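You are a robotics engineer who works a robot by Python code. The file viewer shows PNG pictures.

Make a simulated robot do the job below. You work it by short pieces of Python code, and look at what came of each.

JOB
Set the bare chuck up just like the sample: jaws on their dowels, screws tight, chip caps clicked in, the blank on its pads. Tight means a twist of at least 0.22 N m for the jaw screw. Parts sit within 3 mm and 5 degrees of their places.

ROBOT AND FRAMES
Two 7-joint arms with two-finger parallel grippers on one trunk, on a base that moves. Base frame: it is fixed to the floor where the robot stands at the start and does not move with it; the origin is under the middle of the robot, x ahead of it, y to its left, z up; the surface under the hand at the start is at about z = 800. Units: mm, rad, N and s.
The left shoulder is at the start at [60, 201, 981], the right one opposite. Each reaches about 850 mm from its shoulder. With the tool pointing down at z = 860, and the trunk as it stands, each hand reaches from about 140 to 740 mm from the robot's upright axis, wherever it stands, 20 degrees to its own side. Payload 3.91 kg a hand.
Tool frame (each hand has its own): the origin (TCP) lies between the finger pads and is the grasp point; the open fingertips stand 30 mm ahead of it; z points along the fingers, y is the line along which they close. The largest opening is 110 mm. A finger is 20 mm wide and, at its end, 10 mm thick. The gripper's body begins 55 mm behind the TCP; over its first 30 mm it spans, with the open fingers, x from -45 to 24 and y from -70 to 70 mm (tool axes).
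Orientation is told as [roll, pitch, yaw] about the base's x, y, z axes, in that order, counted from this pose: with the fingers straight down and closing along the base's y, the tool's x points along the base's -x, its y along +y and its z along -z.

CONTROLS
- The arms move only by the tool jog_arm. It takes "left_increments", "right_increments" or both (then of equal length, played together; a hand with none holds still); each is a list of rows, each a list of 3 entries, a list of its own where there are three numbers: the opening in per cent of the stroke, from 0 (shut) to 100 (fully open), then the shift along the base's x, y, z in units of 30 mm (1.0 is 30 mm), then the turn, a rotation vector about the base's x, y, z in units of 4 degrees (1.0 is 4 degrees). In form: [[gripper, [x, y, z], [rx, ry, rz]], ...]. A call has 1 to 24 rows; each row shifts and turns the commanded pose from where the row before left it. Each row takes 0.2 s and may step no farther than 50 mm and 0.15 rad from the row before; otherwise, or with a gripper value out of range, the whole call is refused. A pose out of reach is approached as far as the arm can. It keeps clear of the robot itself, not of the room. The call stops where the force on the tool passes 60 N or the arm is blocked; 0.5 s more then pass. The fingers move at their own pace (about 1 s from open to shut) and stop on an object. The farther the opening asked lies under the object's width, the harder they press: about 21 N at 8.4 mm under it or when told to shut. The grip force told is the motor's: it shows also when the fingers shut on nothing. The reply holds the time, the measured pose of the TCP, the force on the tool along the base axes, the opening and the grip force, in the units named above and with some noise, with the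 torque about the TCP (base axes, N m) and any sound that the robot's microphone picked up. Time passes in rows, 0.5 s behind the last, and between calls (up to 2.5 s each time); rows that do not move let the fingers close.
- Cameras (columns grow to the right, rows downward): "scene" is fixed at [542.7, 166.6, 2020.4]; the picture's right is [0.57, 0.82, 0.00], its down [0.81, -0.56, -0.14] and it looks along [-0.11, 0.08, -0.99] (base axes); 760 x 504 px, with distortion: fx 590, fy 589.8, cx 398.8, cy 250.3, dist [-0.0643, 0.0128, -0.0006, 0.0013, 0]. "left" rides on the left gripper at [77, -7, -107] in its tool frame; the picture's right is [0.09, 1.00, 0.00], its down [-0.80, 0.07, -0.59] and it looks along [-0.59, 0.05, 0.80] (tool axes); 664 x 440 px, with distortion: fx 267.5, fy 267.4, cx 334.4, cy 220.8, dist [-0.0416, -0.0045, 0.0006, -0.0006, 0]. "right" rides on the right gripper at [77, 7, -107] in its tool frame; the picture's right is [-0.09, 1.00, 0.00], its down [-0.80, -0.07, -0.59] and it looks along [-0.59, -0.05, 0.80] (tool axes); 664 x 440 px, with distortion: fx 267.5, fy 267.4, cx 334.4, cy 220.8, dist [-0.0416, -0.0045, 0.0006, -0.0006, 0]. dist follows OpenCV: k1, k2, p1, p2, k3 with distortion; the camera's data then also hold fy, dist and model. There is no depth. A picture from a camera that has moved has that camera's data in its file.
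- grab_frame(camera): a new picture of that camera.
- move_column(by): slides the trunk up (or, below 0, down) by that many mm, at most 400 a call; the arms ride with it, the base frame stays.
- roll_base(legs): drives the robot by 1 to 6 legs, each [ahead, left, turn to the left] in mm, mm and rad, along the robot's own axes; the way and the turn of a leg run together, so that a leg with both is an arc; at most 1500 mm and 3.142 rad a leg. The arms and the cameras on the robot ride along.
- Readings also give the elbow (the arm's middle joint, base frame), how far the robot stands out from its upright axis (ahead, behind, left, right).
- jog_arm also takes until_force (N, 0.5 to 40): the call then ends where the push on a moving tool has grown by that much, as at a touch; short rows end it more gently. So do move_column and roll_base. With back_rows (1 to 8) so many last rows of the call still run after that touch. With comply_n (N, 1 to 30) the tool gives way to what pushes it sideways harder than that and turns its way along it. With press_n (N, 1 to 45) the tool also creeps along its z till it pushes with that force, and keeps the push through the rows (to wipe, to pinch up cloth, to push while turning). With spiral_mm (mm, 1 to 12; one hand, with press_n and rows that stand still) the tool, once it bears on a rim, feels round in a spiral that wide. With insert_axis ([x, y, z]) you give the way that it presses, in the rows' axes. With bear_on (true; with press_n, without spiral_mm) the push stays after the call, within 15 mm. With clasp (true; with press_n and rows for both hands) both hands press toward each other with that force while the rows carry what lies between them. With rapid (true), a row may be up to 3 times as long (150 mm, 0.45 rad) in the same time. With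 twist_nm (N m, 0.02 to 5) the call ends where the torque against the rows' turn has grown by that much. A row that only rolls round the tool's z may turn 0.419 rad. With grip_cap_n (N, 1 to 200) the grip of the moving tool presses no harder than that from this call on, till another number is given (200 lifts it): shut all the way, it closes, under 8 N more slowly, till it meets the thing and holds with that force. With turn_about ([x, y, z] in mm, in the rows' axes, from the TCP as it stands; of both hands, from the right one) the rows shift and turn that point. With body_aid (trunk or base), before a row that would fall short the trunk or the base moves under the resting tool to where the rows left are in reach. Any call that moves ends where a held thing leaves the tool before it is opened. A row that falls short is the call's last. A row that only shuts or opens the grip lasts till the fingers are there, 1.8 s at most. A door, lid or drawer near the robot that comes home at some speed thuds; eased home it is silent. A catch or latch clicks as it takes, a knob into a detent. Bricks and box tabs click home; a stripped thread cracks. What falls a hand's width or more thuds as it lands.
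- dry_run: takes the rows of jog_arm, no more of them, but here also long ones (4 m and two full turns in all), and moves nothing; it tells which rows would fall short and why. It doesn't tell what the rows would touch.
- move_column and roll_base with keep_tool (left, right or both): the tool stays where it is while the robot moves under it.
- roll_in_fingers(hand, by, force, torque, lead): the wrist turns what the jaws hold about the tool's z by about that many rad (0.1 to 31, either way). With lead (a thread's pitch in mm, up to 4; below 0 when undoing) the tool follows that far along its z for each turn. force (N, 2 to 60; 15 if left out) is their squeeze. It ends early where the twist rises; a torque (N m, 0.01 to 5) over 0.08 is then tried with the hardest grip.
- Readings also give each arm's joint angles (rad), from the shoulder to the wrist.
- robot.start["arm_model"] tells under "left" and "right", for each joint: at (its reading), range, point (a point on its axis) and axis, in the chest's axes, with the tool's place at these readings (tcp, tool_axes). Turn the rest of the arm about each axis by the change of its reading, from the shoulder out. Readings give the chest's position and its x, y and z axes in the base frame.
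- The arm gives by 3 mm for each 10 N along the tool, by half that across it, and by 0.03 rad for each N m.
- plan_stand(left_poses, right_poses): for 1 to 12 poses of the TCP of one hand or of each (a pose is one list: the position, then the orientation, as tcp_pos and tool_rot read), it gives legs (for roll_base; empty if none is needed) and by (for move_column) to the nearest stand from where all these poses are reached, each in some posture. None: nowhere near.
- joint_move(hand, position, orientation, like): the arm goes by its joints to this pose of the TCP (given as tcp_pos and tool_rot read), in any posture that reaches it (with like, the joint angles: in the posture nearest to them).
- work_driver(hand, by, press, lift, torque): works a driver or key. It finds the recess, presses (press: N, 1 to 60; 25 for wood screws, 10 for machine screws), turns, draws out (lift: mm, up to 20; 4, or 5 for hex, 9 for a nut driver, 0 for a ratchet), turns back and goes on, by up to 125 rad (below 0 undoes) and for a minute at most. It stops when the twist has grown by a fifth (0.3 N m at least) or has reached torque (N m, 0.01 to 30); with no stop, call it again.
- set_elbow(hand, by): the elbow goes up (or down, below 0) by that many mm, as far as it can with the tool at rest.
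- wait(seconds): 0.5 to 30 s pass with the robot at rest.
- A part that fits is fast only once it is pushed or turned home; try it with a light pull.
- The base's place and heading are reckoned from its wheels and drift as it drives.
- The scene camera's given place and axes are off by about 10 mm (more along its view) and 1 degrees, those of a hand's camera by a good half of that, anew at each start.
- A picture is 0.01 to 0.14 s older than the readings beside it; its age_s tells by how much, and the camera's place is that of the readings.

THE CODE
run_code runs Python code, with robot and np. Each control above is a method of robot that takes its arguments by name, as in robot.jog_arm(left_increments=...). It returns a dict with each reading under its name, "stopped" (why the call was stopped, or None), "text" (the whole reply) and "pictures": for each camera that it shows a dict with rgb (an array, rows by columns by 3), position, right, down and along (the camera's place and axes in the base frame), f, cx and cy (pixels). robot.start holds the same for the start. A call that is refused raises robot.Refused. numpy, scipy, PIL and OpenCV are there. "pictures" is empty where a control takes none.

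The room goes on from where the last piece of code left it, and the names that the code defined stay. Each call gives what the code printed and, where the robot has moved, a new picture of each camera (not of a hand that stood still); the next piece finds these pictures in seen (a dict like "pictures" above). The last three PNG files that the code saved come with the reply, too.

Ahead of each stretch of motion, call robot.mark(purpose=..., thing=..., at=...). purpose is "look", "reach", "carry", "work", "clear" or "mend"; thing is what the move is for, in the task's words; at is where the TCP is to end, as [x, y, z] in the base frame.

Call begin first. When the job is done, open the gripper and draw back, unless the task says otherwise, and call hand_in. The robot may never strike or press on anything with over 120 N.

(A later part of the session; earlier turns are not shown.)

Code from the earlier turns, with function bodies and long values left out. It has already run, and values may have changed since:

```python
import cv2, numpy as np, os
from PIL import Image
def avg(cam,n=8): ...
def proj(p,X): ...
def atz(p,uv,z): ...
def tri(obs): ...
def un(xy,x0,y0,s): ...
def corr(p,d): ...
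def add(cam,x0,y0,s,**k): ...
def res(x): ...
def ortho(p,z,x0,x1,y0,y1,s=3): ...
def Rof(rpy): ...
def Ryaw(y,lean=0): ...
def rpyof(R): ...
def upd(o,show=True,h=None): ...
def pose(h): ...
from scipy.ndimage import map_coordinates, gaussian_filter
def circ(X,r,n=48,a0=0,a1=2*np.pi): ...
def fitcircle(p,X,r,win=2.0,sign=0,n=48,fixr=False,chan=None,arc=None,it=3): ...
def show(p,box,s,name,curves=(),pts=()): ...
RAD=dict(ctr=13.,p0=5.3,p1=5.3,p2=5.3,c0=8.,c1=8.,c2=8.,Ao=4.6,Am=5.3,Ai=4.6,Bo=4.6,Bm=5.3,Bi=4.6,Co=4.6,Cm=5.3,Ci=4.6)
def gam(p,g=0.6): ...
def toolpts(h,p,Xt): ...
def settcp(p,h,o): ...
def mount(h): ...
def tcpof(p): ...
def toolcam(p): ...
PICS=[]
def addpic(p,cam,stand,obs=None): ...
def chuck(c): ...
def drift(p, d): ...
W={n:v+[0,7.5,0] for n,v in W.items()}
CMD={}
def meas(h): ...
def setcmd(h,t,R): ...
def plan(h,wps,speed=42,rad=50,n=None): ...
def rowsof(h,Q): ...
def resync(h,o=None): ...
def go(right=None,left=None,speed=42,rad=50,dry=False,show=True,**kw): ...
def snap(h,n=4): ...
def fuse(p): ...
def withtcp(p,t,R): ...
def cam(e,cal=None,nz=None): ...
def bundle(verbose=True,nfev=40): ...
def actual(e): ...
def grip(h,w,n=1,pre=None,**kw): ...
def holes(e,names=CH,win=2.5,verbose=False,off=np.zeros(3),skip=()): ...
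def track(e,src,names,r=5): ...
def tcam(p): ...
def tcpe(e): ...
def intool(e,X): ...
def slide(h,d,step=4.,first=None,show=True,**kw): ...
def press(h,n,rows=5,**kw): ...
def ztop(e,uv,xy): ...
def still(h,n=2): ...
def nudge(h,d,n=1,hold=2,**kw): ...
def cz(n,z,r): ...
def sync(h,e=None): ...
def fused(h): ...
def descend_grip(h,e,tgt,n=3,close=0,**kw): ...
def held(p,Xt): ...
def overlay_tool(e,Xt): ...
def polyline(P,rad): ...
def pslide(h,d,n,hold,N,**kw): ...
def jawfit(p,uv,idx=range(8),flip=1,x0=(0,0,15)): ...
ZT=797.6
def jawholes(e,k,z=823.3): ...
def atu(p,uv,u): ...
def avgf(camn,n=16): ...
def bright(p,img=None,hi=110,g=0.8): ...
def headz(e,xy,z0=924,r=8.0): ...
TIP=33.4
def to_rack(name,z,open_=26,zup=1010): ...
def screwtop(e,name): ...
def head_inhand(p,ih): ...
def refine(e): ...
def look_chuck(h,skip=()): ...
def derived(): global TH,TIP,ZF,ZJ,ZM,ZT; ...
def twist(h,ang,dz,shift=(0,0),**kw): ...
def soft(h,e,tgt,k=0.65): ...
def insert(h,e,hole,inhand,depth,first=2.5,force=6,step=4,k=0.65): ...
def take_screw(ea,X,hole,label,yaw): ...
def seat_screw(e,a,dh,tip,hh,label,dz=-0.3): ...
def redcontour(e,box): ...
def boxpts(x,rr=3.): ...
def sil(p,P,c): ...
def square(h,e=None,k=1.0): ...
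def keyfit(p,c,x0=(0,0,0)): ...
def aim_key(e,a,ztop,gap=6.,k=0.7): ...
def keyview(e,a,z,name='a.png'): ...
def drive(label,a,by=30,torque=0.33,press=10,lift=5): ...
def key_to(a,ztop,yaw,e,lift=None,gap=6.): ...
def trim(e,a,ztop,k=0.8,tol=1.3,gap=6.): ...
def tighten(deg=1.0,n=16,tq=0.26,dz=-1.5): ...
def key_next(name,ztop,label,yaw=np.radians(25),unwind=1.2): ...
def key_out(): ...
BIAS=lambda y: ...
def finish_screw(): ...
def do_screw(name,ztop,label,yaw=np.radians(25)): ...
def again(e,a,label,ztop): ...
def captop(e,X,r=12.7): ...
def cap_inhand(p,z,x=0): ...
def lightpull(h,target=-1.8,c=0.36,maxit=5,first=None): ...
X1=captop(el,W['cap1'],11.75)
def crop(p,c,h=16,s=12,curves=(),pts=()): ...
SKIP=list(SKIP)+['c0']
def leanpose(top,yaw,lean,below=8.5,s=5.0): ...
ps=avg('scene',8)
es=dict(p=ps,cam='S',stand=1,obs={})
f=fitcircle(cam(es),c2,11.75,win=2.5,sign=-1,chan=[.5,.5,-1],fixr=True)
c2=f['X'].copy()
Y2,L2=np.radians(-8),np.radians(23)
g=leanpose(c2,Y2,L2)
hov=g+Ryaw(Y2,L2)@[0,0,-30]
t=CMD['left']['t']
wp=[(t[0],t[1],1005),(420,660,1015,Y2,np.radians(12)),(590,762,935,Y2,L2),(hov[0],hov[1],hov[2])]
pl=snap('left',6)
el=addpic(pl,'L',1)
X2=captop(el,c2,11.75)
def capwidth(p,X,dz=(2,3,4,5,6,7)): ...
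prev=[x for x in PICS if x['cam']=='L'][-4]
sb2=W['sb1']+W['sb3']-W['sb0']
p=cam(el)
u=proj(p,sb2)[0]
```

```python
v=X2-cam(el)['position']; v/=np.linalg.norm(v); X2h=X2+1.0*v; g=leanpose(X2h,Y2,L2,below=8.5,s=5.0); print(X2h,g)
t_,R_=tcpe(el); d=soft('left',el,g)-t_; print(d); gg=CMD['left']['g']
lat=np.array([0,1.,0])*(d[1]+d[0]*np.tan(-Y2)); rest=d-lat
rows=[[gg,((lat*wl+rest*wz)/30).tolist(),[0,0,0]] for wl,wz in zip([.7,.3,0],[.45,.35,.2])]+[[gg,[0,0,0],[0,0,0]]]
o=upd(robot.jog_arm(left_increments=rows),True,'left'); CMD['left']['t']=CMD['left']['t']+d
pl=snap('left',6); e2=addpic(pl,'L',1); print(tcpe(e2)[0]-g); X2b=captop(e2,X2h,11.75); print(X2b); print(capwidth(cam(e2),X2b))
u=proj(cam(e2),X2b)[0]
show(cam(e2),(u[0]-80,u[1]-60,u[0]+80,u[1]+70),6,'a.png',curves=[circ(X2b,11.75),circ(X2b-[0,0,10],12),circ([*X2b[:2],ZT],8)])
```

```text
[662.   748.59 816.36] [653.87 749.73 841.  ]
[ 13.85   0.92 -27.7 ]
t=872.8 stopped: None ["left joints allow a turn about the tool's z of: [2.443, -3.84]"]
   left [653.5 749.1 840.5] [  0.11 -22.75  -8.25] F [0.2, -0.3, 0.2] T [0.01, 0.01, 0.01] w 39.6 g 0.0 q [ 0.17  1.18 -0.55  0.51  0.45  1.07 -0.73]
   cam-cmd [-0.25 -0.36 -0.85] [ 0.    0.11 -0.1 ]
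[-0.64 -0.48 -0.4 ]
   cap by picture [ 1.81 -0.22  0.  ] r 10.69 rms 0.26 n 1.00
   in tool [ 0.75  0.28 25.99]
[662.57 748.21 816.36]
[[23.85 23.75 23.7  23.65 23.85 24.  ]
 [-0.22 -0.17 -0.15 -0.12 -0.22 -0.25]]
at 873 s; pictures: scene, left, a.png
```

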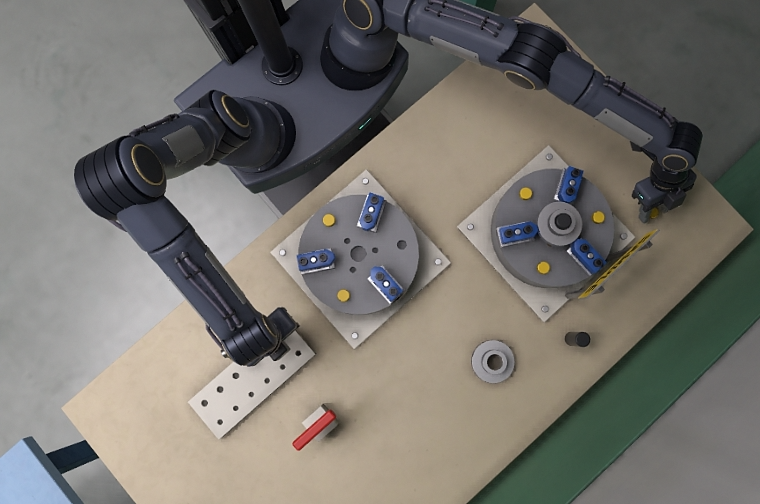

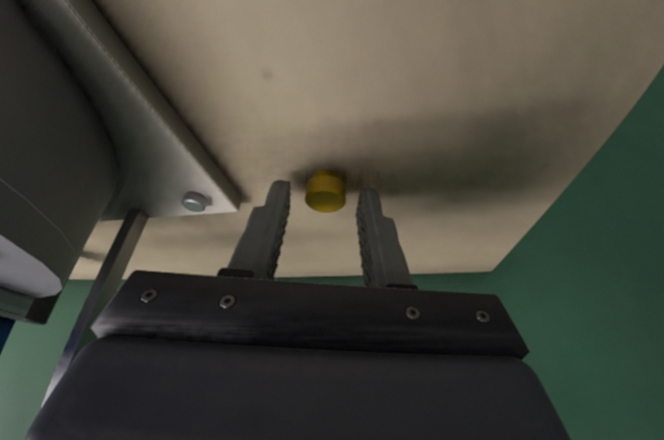

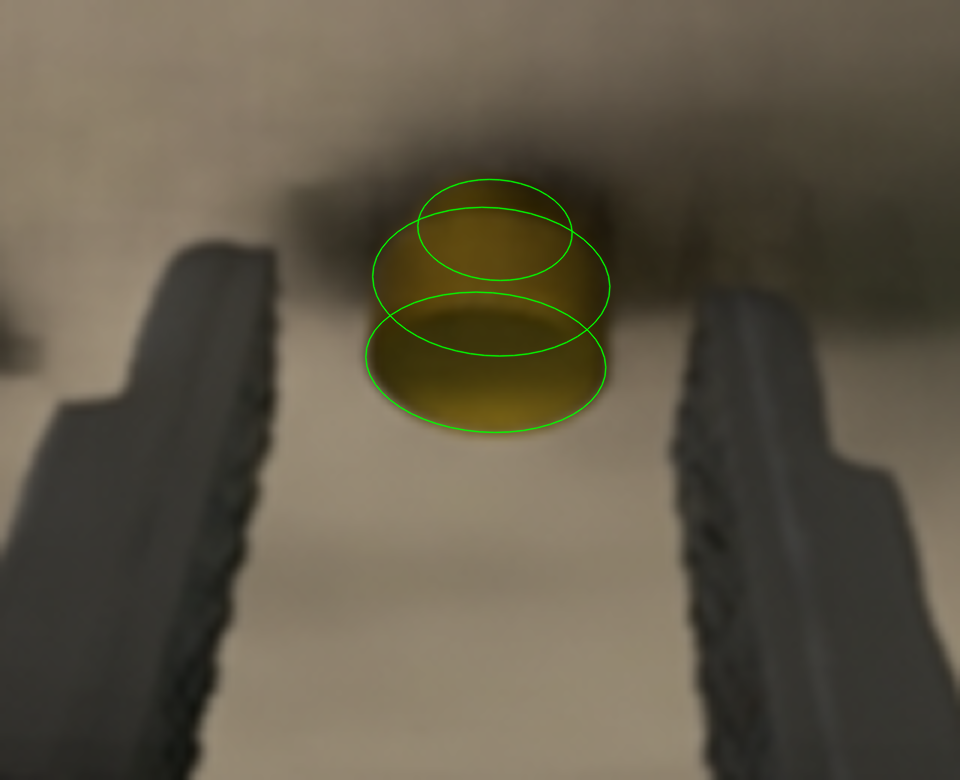

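```python
o=grip('left',0)
pl=snap('left',6); e3=addpic(pl,'L',1); X2c=captop(e3,X2b,11.75); print(X2c); h2=intool(e3,X2c); print(h2); R3=tcpe(e3)[1]; ax2=np.array([0,0,-1.])@R3; print(ax2)
u=proj(cam(e3),X2c)[0]
show(cam(e3),(u[0]-60,u[1]-50,u[0]+60,u[1]+50),8,'a.png',curves=[circ(X2c,11.75),circ(X2c-[0,0,10],12)])
Y3=np.radians(-15); a=W['c1']; b=a+[0,0,10+8+8]-Ryaw(Y3,L2)@h2; t=CMD['left']['t']; print(b)
wp=[(t[0]-15,t[1]+3,900),(560,750,1000),(430,420,1015,Y3),(b[0]-2,b[1]+10,985),(b[0],b[1],955),tuple(b)]
go(left=wp,dry=True)
```

```text
t=873.8 stopped: None ["left joints allow a turn about the tool's z of: [2.443, -3.84]"]
   left [653.3 749.2 840.5] [  0.   -22.75  -8.25] F [0.5, -0.5, 0.0] T [-0.02, -0.02, -0.01] w 22.5 g 21.4 q [ 0.17  1.18 -0.55  0.51  0.45  1.08 -0.73]
   cam-cmd [-0.44 -0.26 -0.9 ] [ 0.    0.18 -0.1 ]
   cap by picture [ 0.07 -0.47  0.  ] r 11.62 rms 0.54 n 0.90
   in tool [ 0.59 -0.21 26.02]
[662.45 747.78 816.36]
[ 0.59 -0.21 26.02]
[0.39 0.   0.92]
[413.73 266.42 924.42]
20 rows; every row is in reach
at 874 s; pictures: scene, left, a.png
```

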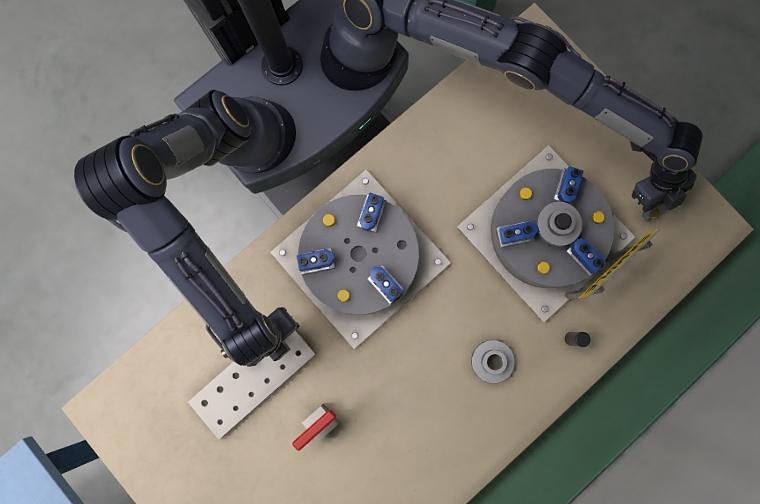

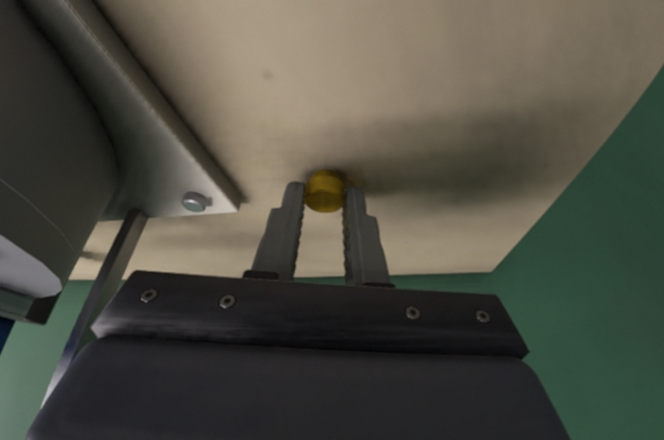

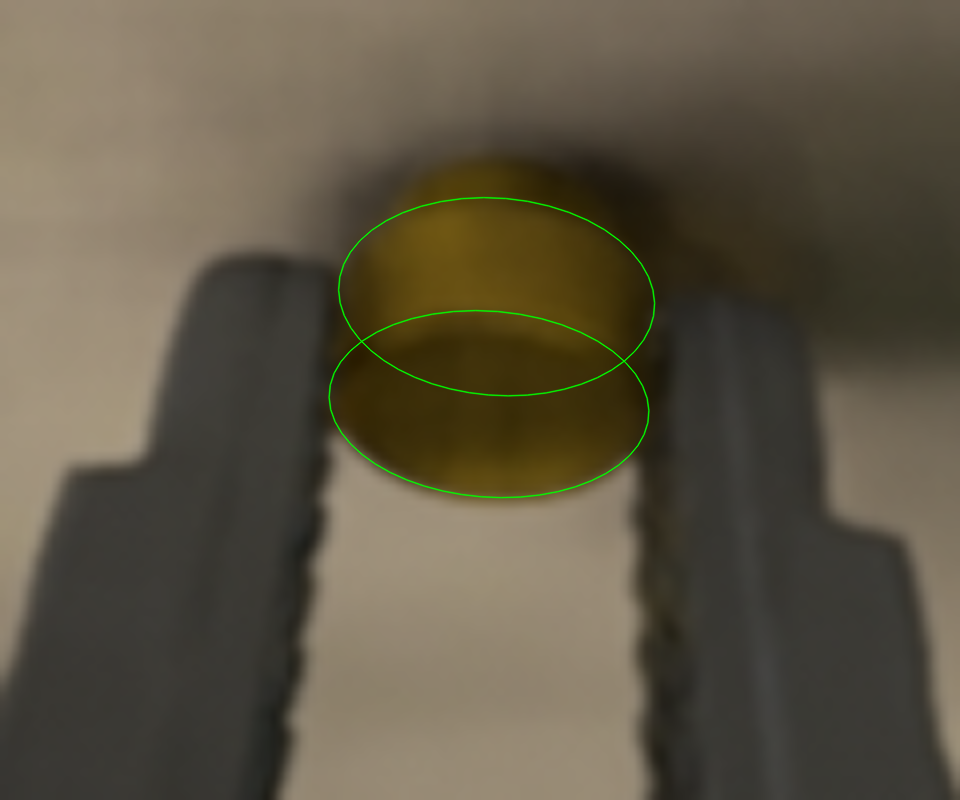

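```python
robot.mark(purpose='carry',thing='chip cap',at=(b-[0,0,16]).tolist())
go(left=wp,rad=60)
e=look_chuck('left',skip=list(SKIP)+['c1']); t_,R_=tcpe(e); Xc=t_+R_@h2; print('cap top',Xc,'hole',a)
Xf=captop(e,Xc,11.75); print(Xf)
u=proj(cam(e),Xc)[0]
show(cam(e),(u[0]-60,u[1]-65,u[0]+60,u[1]+35),8,'a.png',curves=[circ(Xc,11.75),circ(Xc-[0,0,10],12),circ(a,RAD['c1'])])
```

```text
t=879.0 stopped: None ["left joints allow a turn about the tool's z of: [4.014, -3.665]"]
   left [414.7 267.  921.4] [  0.06 -22.92 -14.95] F [0.8, 1.2, -1.5] T [0.03, -0.01, -0.02] w 22.5 g 20.9 q [-1.2   0.72 -0.66  1.8   0.06  0.56  0.22]
   meas-cmd [ 0.97  0.58 -3.02] [0.07 0.07 0.07]
   cam-cmd [ 0.13  0.42 -1.57] [-0.02  0.04  0.08]
   tcp by picture [412.67 267.29 921.56] [  0.03 -22.95 -14.96] nz [-1.61  0.37 -0.57] n 2 rms 0.20
    ['p0', 'p1']
   tcp by picture [412.67 267.3  921.57] [  0.03 -22.95 -14.96] nz [-1.61  0.38 -0.56] n 2 rms 0.18
cap top [421.9  264.63 897.37] hole [422.98 263.73 874.24]
   cap by picture [ 1.1  -0.02  0.  ] r 11.13 rms 0.31 n 1.00
   in tool [ 0.29 -0.01 26.15]
[422.26 264.73 897.37]
at 879 s; pictures: scene, left, a.png
```

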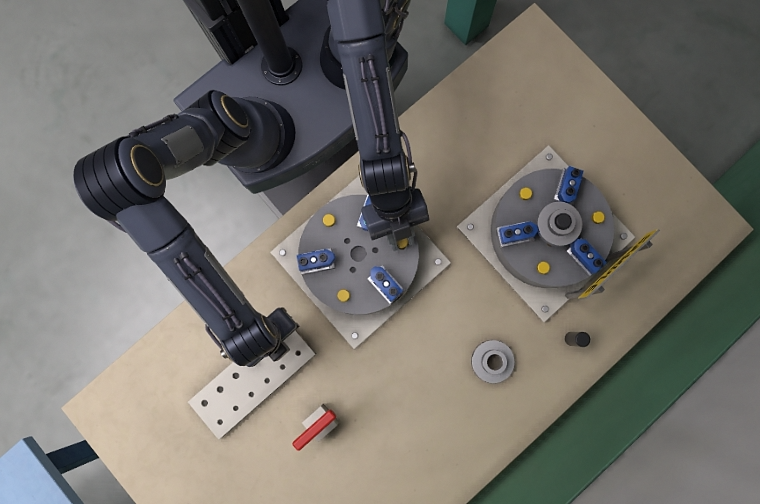

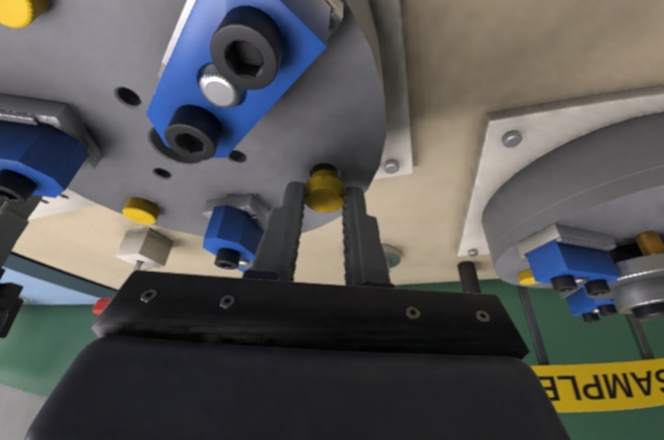

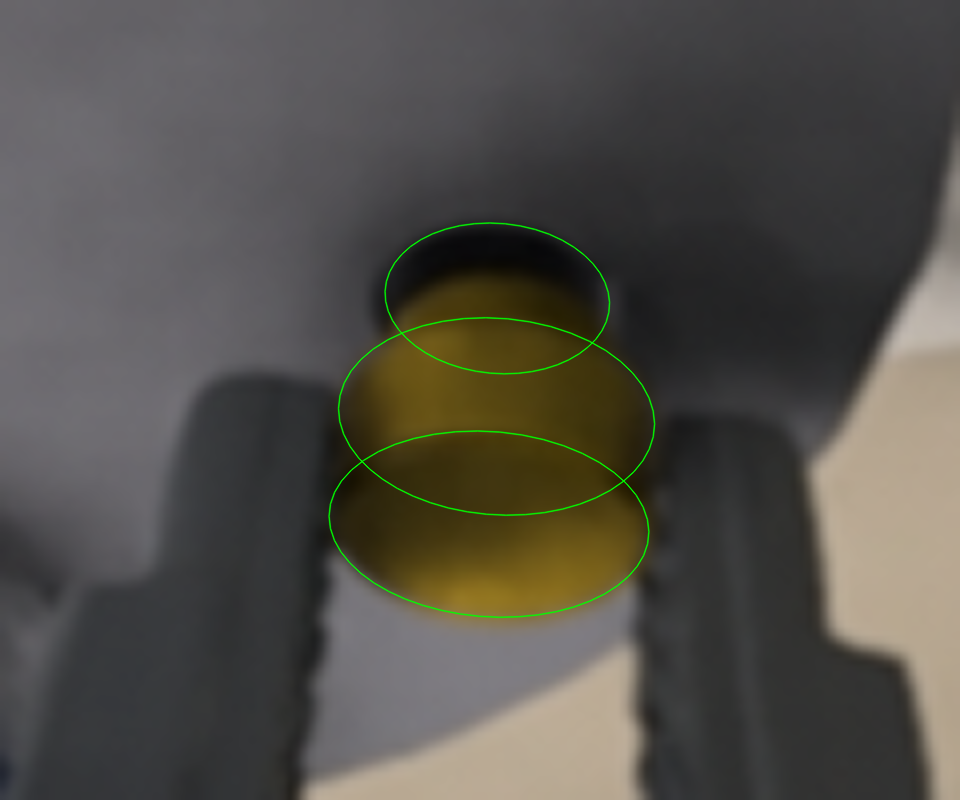

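```python
p=cam(e)
f=fitcircle(p,W['c1'],RAD['c1'],win=2.0,sign=1,arc=(Y3+np.pi-1.35,Y3+np.pi+1.35),fixr=True); print(f, f['X']-W['c1']); e['obs']['c1']=(f['uv'],.25)
f=fitcircle(p,W['p2'],RAD['p2'],win=2.0,sign=1); print(f, f['X']-W['p2']); e['obs']['p2']=(f['uv'],.3)
refine(e); t_,R_=tcpe(e); h2m=np.array([0.45,-0.1,26.1]); tip=h2m+18*ax2; print('tip',t_+R_@tip,'hole',a, a-(t_+R_@tip))
show(cam(e),(564,200,664,340),8,'a.png')
```

```text
{'X': array([423.22, 263.37, 874.24]), 'r': 8.95, 'uv': array([324.2 , 172.52]), 'rms': np.float64(0.31403242416358745), 'n': np.float64(1.0)} [ 0.24 -0.36  0.  ]
{'X': array([409.23, 155.44, 874.24]), 'r': np.float64(4.84918880486853), 'uv': array([162.52, 172.74]), 'rms': np.float64(0.3374665037751269), 'n': np.float64(1.0)} [-0.1  -0.15  0.  ]
   tcp by picture [412.52 267.52 921.65] [  0.   -22.94 -14.9 ] nz [-1.76  0.6  -0.48] n 4 rms 0.59
tip [421.97 264.9  879.43] hole [422.98 263.73 874.24] [ 1.   -1.17 -5.2 ]
at 879 s; pictures: a.png
```

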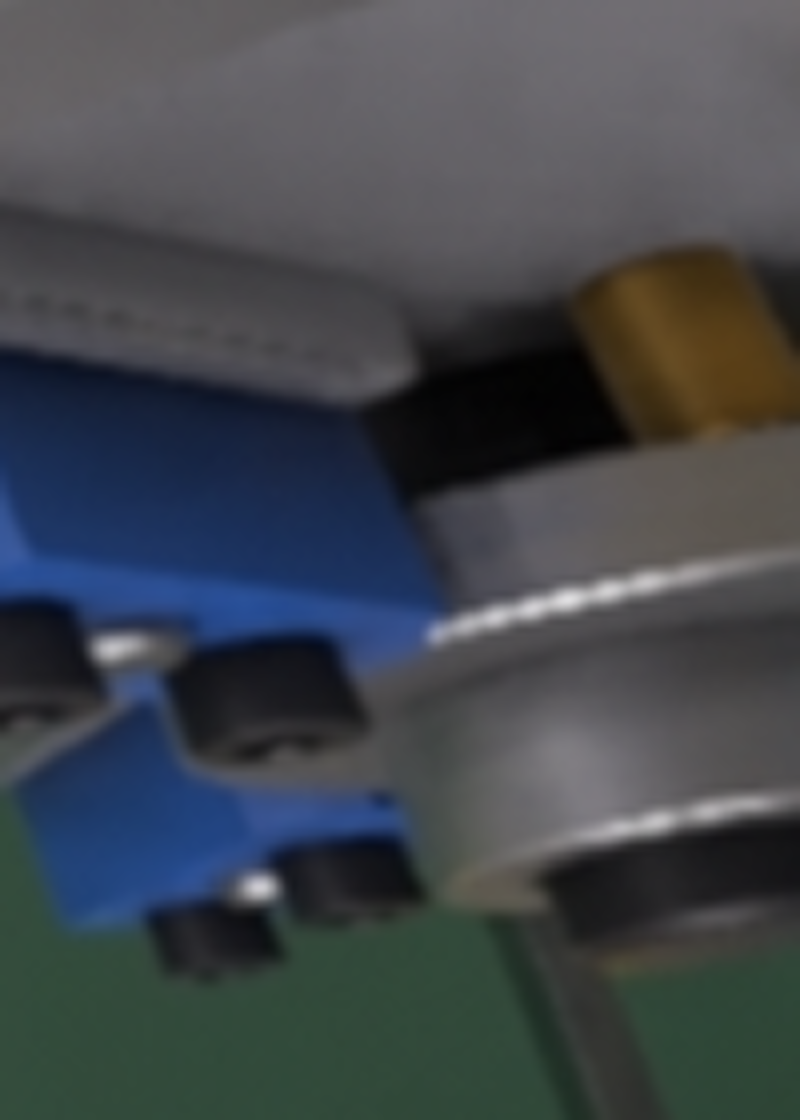

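```python
E_SIDE=e
robot.mark(purpose='work',thing='chip cap',at=(b-[0,0,16]).tolist())
o=insert('left',e,a,tip,8,force=7,step=3,k=0.7)
p=snap('left'); print(tcpof(fuse(p))[0]+R_@h2m-a)
```

```text
shift [ 1.   -1.17 -5.2 ] track err [-1.21  1.1  -2.78] -> [ 0.64 -0.85 -5.2 ]
t=880.5 stopped: None ["left joints allow a turn about the tool's z of: [4.014, -3.665]"]
   left [415.4 264.7 908.9] [  0.06 -22.92 -14.95] F [-0.7, -0.9, 1.8] T [0.03, 0.02, 0.0] w 22.5 g 20.8 q [-1.18  0.75 -0.64  1.81  0.07  0.53  0.22]
   cam-cmd [ 1.13 -0.34  1.57] [0.   0.01 0.11]
[ 1.88 -1.37 11.4 ]
at 881 s; pictures: scene, left
```

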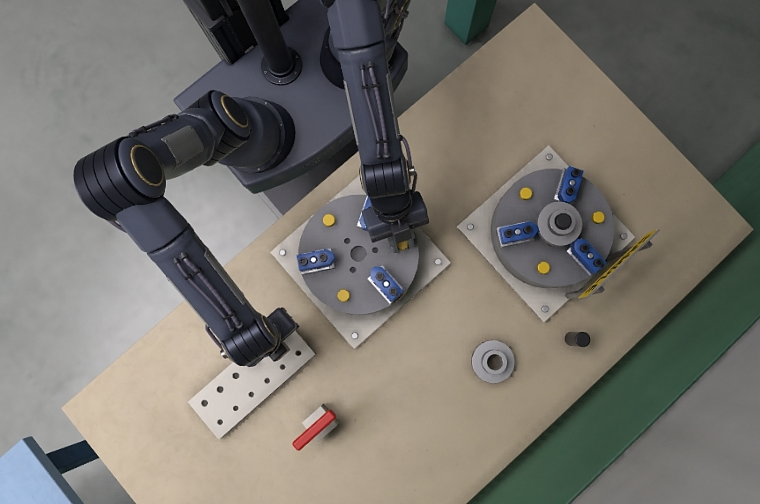

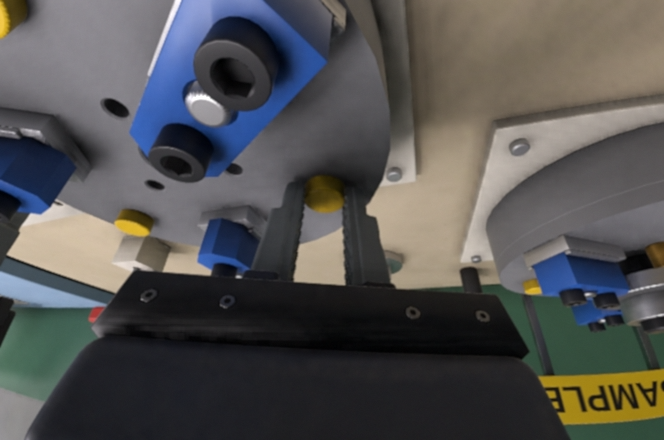

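```python
try:
    o=pslide('left',[0,0,-1.5],1,6,15,insert_axis=[0,0,-1]); print(o['left_mean force'])
except robot.Refused as ex: print('refused',ex)
```

```text
t=882.2 stopped: None ["left joints allow a turn about the tool's z of: [4.014, -3.665]", 'heard: snap']
   left [415.4 265.3 908.6] [ -0.06 -23.43 -15.01] F [-1.9, 1.5, 16.3] T [0.07, -0.1, -0.01] w 22.5 g 21.3 q [-1.18  0.75 -0.64  1.81  0.07  0.51  0.22]
[-0.69, 1.27, 14.18]
at 882 s; pictures: scene
```

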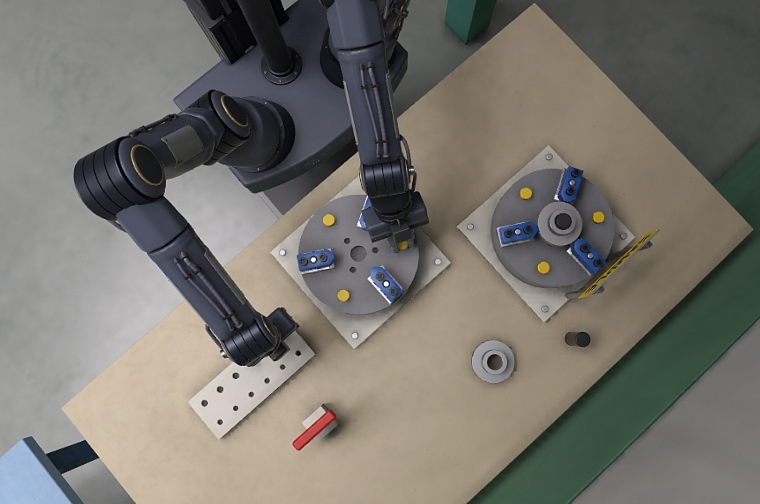

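```python
robot.mark(purpose='work',thing='chip cap (light pull)',at=[415,265,909])
o=lightpull('left',target=-1.7,c=0.38)
```

```text
t=883.3 stopped: None ["left joints allow a turn about the tool's z of: [4.014, -3.665]"]
   left [415.5 265.2 908.7] [  0.11 -23.09 -14.9 ] F [2.3, 0.4, 1.7] T [-0.03, -0.11, -0.01] w 22.5 g 21.0 q [-1.18  0.75 -0.64  1.81  0.07  0.52  0.22]
   dz 5.43 F [1.75 0.04 2.65] rise 0.1
t=884.2 stopped: None ["left joints allow a turn about the tool's z of: [4.014, -3.665]"]
   left [415.6 265.2 908.7] [  0.17 -22.92 -15.07] F [-1.2, 0.4, -0.2] T [0.03, -0.08, 0.05] w 22.5 g 21.0 q [-1.18  0.75 -0.64  1.81  0.07  0.52  0.22]
   dz 1.49 F [-0.05  0.27 -0.7 ] rise 0.1
t=885.1 stopped: None ["left joints allow a turn about the tool's z of: [4.014, -3.665]"]
   left [415.6 265.2 908.7] [  0.17 -22.92 -14.95] F [-1.0, 1.3, -1.4] T [0.03, -0.01, 0.05] w 22.5 g 20.9 q [-1.18  0.75 -0.64  1.81  0.07  0.52  0.22]
   dz 0.34 F [-0.95  0.81 -1.3 ] rise 0.1
at 885 s; pictures: scene
```

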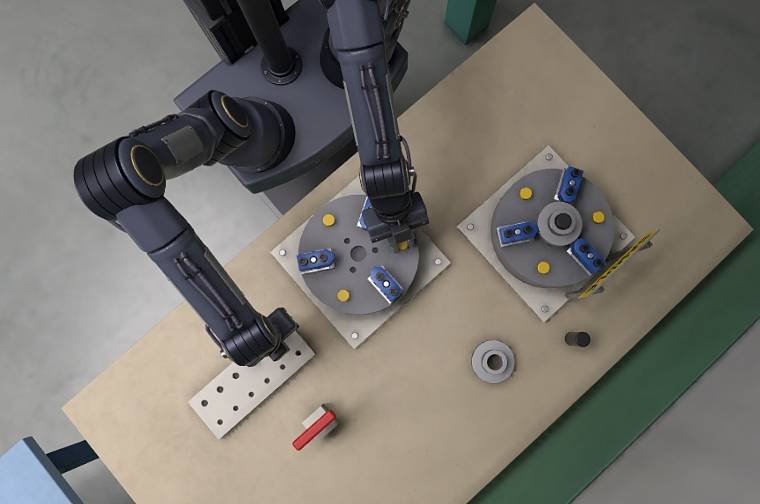

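```python
robot.mark(purpose='clear',thing='chip cap',at=[270,560,1040])
o=grip('left',40); sync('left'); SKIP=list(SKIP)+['c1']
t=CMD['left']['t']
go(left=[(t[0]-12,t[1]+3,1000),(270,560,1040,np.radians(10),0)],rad=60)
p=snap('right',6); eq=addpic(p,'R',1); print(holes(eq,['hd0','hd1','hd2'])); refine(eq)
def padtop(e,X,r=7.9,arc=1.5):
    p=cam(e); v=np.array(X)-p['position']; yw=np.arctan2(v[1],v[0])
    f=fitcircle(p,X,r,win=3,sign=1,chan=[0,0,1],arc=(yw-arc,yw+arc),fixr=False); print('   pad by picture',f['X']-X,'r %.2f rms %.2f n %.2f'%(f['r'],f['rms'],f['n']))
    f=fitcircle(p,X,r,win=3,sign=1,chan=[0,0,1],arc=(yw-arc,yw+arc),fixr=True); print('   fixed r',f['X'],'in tool',intool(e,f['X'])); return f['X']
def padfoot(e,X,r=8,arc=1.3):
    p=cam(e); v=np.array(X)-p['position']; yw=np.arctan2(v[1],v[0])+np.pi
    f=fitcircle(p,X,r,win=4,sign=1,chan=[0,0,1],arc=(yw-arc,yw+arc),fixr=True); print('   foot',f['X'],'rms %.2f'%f['rms']); return f['X']
for n in ['q0','q1','q2']:
    A=padtop(eq,W[n],arc=1.5 if n!='q1' else 0.9); B=padfoot(eq,[*W[n][:2],817])
print([W['hd0']+(W['hd2']-W['hd0'])/2*k for k in (3,4,5)])
show(cam(eq),(180,110,420,270),5,'b.png',curves=[circ(A,7.9),circ(B,8)])
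```

```text
t=886.1 stopped: None ["left joints allow a turn about the tool's z of: [4.014, -3.665]"]
   left [416.  265.3 909.1] [  0.17 -22.92 -15.07] F [-0.3, 0.1, 0.3] T [0.03, 0.03, 0.02] w 39.7 g 0.0 q [-1.18  0.75 -0.64  1.81  0.07  0.53  0.22]
t=889.6 stopped: None ["left joints allow a turn about the tool's z of: [4.014, -2.618]"]
   left [ 269.   562.  1038.9] [-0.34  0.11  9.74] F [0.3, 1.3, 0.3] T [0.0, 0.02, 0.04] w 39.7 g 0.2 q [-1.36 -0.21 -1.02  1.91 -0.5   1.49  0.5 ]
   meas-cmd [-1.   2.  -1.1] [-0.36  0.05 -0.26]
   cam-cmd [0.21 0.01 0.71] [0.28 0.08 0.05]
['hd0', 'hd1', 'hd2']
   tcp by picture [432.73 -39.93 885.39] [0.36 0.07 7.12] nz [ 1.28 -0.13 -0.42] n 3 rms 0.41
   pad by picture [-0.18 -0.08  0.  ] r 7.88 rms 0.11 n 1.00
   fixed r [ 441.83 -121.97  838.08] in tool [  1.08 -82.83  46.79]
   foot [ 442.18 -122.19  817.  ] rms 0.13
   pad by picture [-0.03 -0.31  0.  ] r 7.81 rms 0.11 n 1.00
   fixed r [436.38 -80.38 838.71] in tool [  1.33 -40.88  46.42]
   foot [437.1 -80.6 817. ] rms 0.09
   pad by picture [ 0.25 -0.4   0.  ] r 7.70 rms 0.19 n 1.00
   fixed r [430.97 -39.16 838.85] in tool [ 1.59  0.7  46.54]
   foot [431.89 -38.88 817.  ] rms 0.10
[array([ 442.07, -122.28,  815.66]), array([436.9 , -80.7 , 815.72]), array([431.73, -39.11, 815.79])]
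at 890 s; pictures: scene, left, b.png
```

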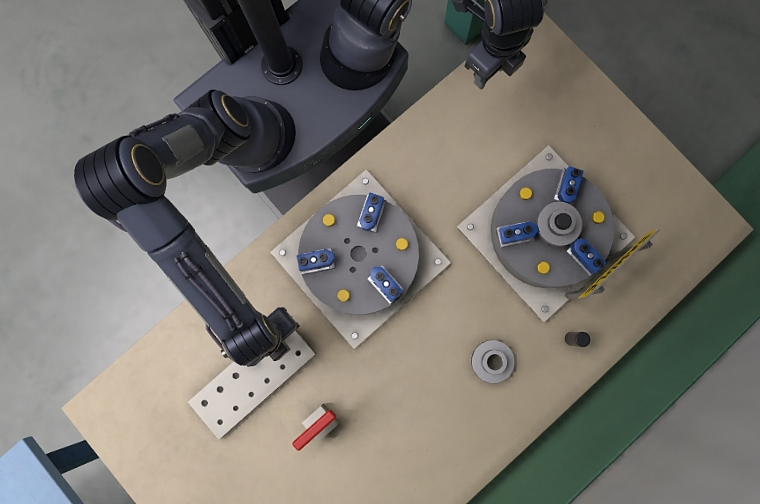

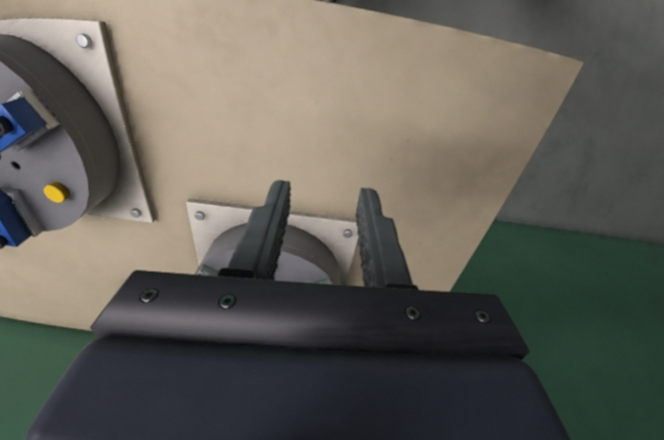

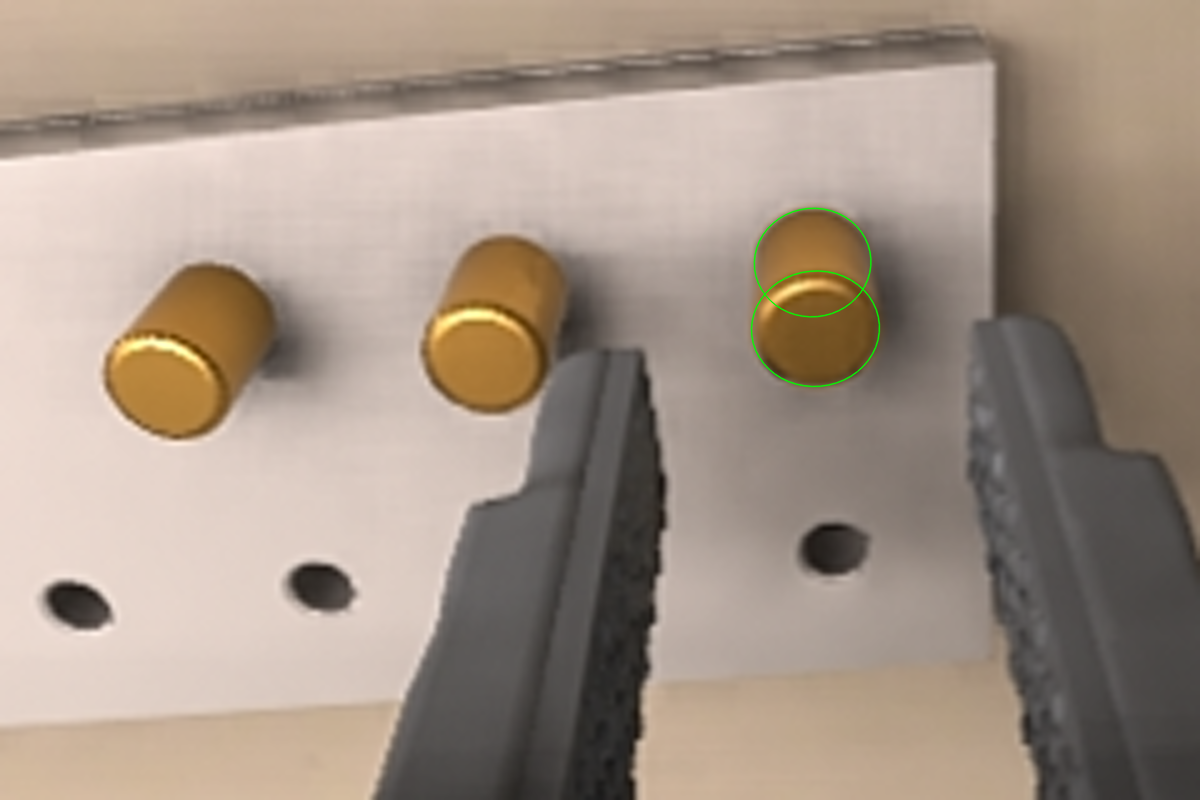

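```python
ZQ=837.7; QP={n:np.array([*(W['hd0']+(W['hd2']-W['hd0'])/2*k)[:2],ZQ]) for n,k in (('q0',3),('q1',4),('q2',5))}
s=QP['q2']; robot.mark(purpose='reach',thing='pad',at=[s[0],s[1],ZQ+14.5])
o=descend_grip('right',eq,soft('right',eq,s+[0,0,14.5]))
p=snap('right'); e=addpic(p,'R',1); print(holes(e,['hd0','hd1','hd2'])); refine(e); hq=intool(e,s); print(hq)
def pad_inhand(p,z,x=0):
    f=fitcircle(tcam(p),[x,0,z],7.9,win=4,sign=1,chan=[0,0,1],arc=(np.radians(130),np.radians(230)),fixr=True); print('   pad in hand',f['X'],'rms %.2f n %.2f'%(f['rms'],f['n'])); return f['X']
hp=pad_inhand(p,hq[2])
show(tcam(p),(290,140,400,250),8,'a.png',curves=[circ(hp,7.9),circ(hp+[0,0,21],8)])
```

```text
t=891.5 stopped: None ["right joints allow a turn about the tool's z of: [4.363, -3.142]"]
   right [430.6 -39.1 854.1] [0.34 0.17 7.22] F [0.0, 0.5, 0.7] T [0.04, 0.03, 0.02] w 14.9 g 21.2 q [ 0.22  0.41 -0.15  1.79 -0.35  0.86 -0.16]
   cam-cmd [ 0.24 -0.36  0.42] [0.35 0.12 0.12]
['hd1', 'hd2']
   tcp by picture [431.34 -39.55 853.06] [0.38 0.12 7.17] nz [ 0.62 -0.66 -0.22] n 2 rms 0.49
[-0.47  0.28 15.36]
   pad in hand [-0.43  0.04 15.36] rms 0.32 n 1.00
at 892 s; pictures: scene, right, a.png
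```

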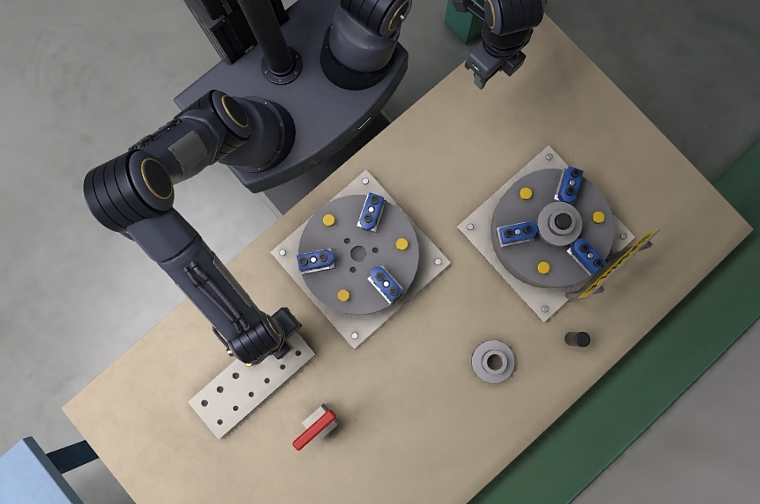

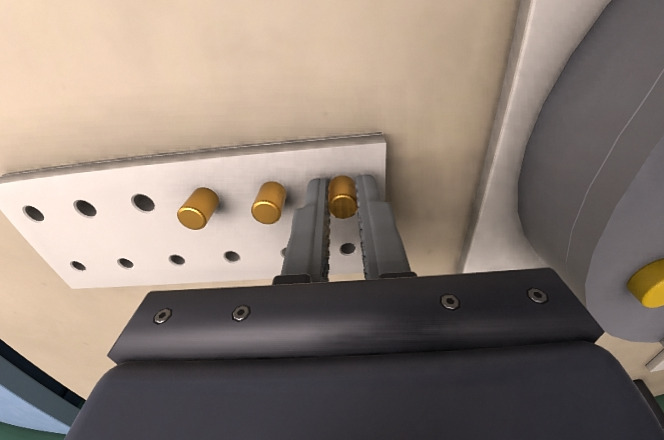

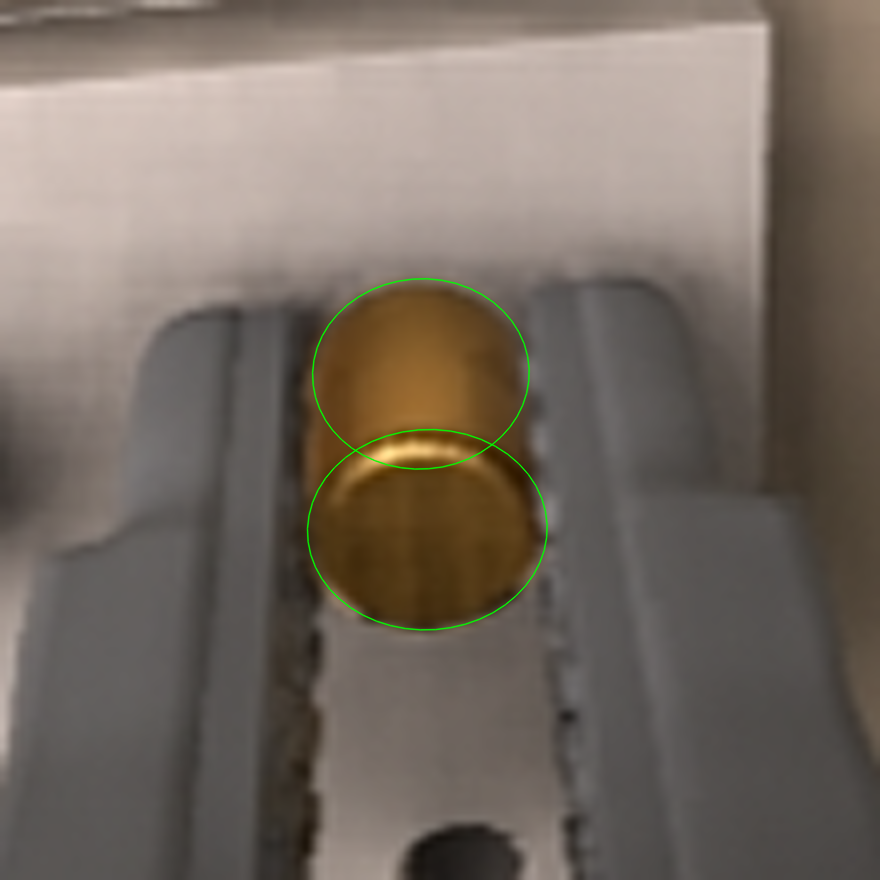

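```python
a=W['p1']; t=CMD['right']['t']; YP=np.radians(15); off=Ryaw(YP)@np.array([hp[0],hp[1],0]); b=a-off
robot.mark(purpose='carry',thing='pad',at=[b[0],b[1],ZF+20+hp[2]])
wp=[(t[0],t[1],995),(b[0]+1,b[1]-10,1000,YP),(b[0],b[1],965),(b[0],b[1],ZF+6+18+20+hp[2])]
go(right=wp,rad=45)
e=look_chuck('right',skip=list(SKIP)+['p1']); hp2=pad_inhand(e['p'],hp[2]); t_,R_=tcpe(e); Xc=t_+R_@hp2; print(Xc,a)
u=proj(cam(e),Xc)[0]
show(cam(e),(u[0]-55,u[1]-70,u[0]+55,u[1]+30),9,'a.png',curves=[circ(Xc,7.9),circ(Xc-[0,0,20],8),circ(Xc-[0,0,32],5),circ(a,RAD['p1'])])
show(cam(e),(u[0]-55,u[1]-70,u[0]+55,u[1]+30),9,'b.png')
```

```text
t=894.5 stopped: None ["right joints allow a turn about the tool's z of: [3.84, -4.014]"]
   right [402.2 215.3 932.7] [ 0.29  0.   14.84] F [0.6, 0.3, -0.6] T [-0.02, -0.02, 0.02] w 14.9 g 20.8 q [-0.29  0.43  0.09  1.8  -0.41  1.08  0.45]
   meas-cmd [ 0.58  1.38 -0.9 ] [ 0.28  0.07 -0.16]
   cam-cmd [0.95 0.78 0.5 ] [ 0.27  0.05 -0.17]
   tcp by picture [403.31 215.69 934.74] [ 0.27 -0.02 14.82] nz [0.92 0.69 1.34] n 2 rms 0.37
    ['ctr', 'p2']
   tcp by picture [403.38 215.61 934.62] [ 0.28 -0.02 14.82] nz [1.   0.61 1.22] n 3 rms 0.53
   pad in hand [-0.29 -0.47 15.36] rms 0.50 n 0.96
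[403.77 215.3  919.26] [402.02 214.07 874.24]
at 895 s; pictures: scene, right, a.png, b.png
```

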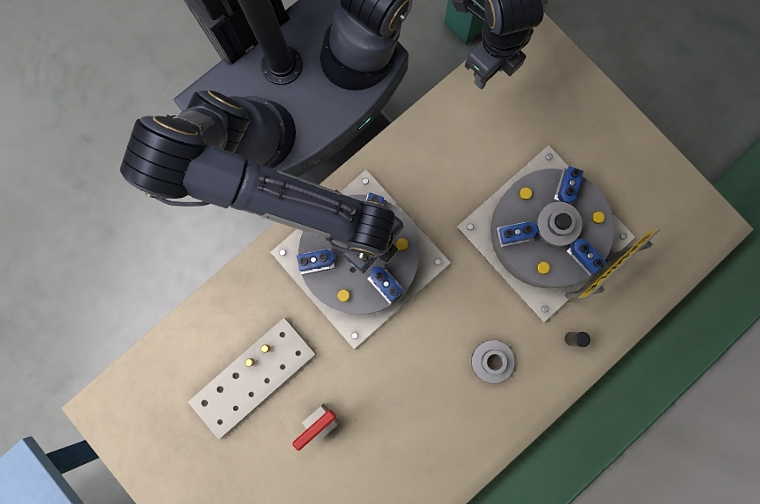

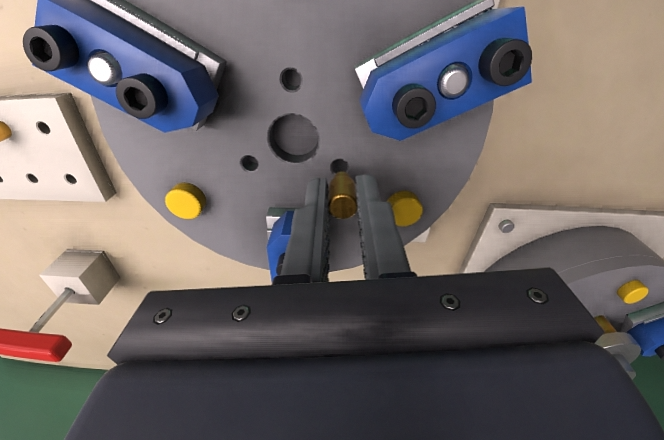

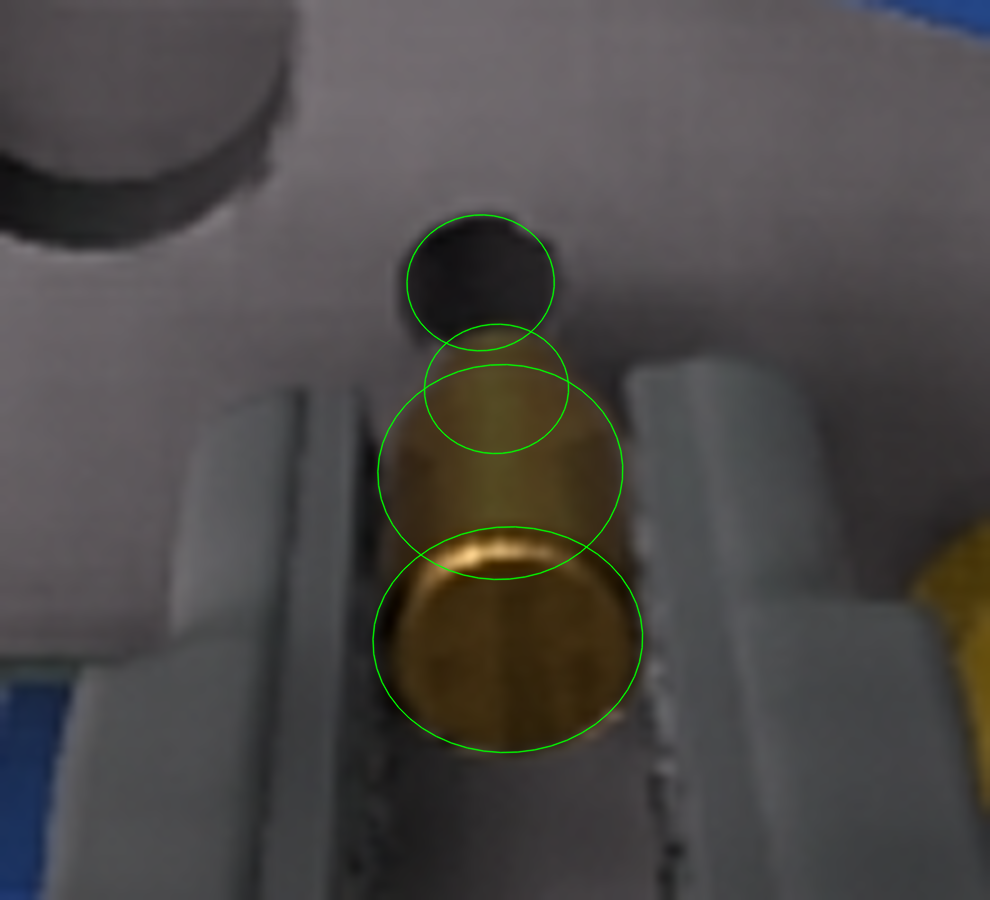

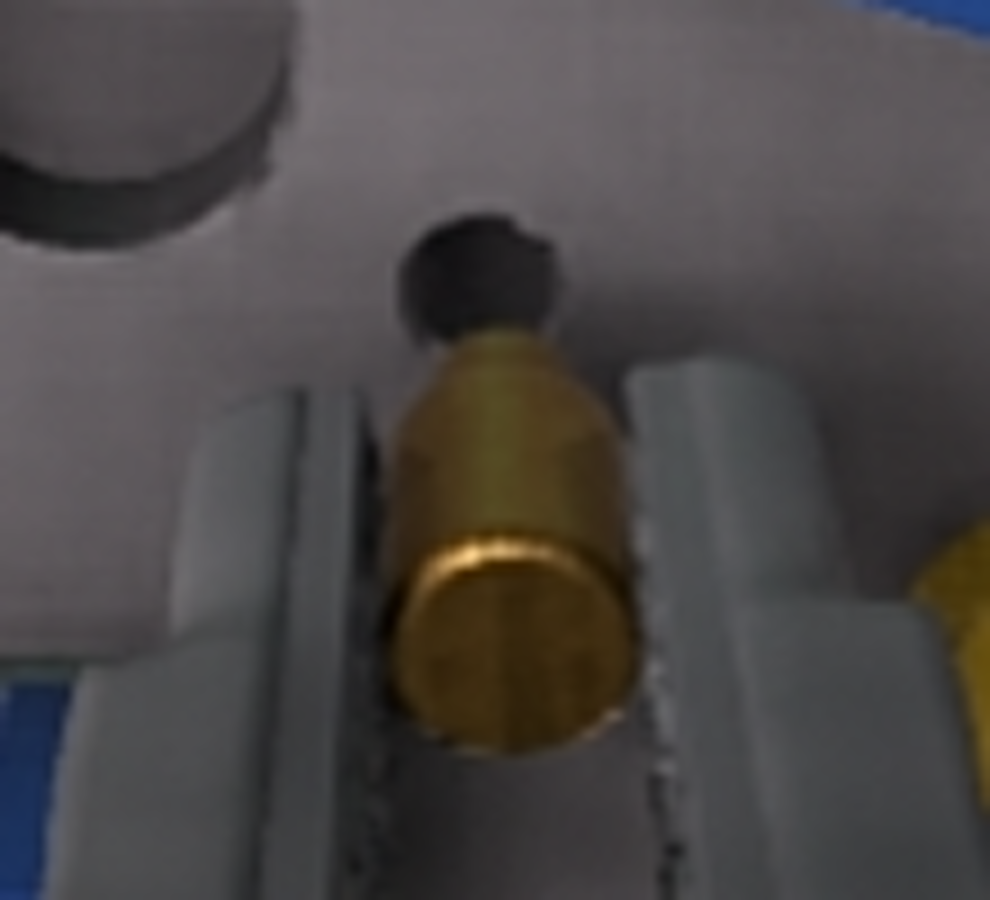

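```python
tip=np.array([-0.4,0.1,hp[2]+32])
o=insert('right',e,a,tip,12,first=4,force=6,step=4,k=0.7)
p=snap('right'); e1=addpic(p,'R',1); holes(e1,skip=list(SKIP)+['p1'],win=3); t_,R_=refine(e1); print(t_+R_@hp-a)
```

```text
shift [ -1.68  -1.96 -13.02] track err [1.76 1.69 1.02] -> [ -1.15  -1.46 -13.02]
t=896.5 stopped: stopped in row 7 (right hand): the force on the tool changed by as much as was asked; the commanded pose now lies on the row's line, as far along as the tool got ["right joints allow a turn about the tool's z of: [3.84, -4.014]", "stopped in row 7 (right hand): the force on the tool changed by as much as was asked; the commanded pose now lies on the row's line, as far along as the tool got"]
   right [401.9 213.7 910.8] [ 0.4   0.17 14.95] F [-1.3, 2.4, -0.9] T [0.06, 0.04, 0.0] w 14.9 g 21.3 q [-0.28  0.46  0.08  1.84 -0.42  1.01  0.45]
   cam-cmd [-0.18 -0.45  0.89] [-0.03 -0.21  0.  ]
   tcp by picture [402.27 213.51 911.28] [ 0.36  0.08 14.94] nz [0.46 0.04 0.03] n 2 rms 0.55
[ 0.6  -0.33 21.68]
at 897 s; pictures: scene, right
```

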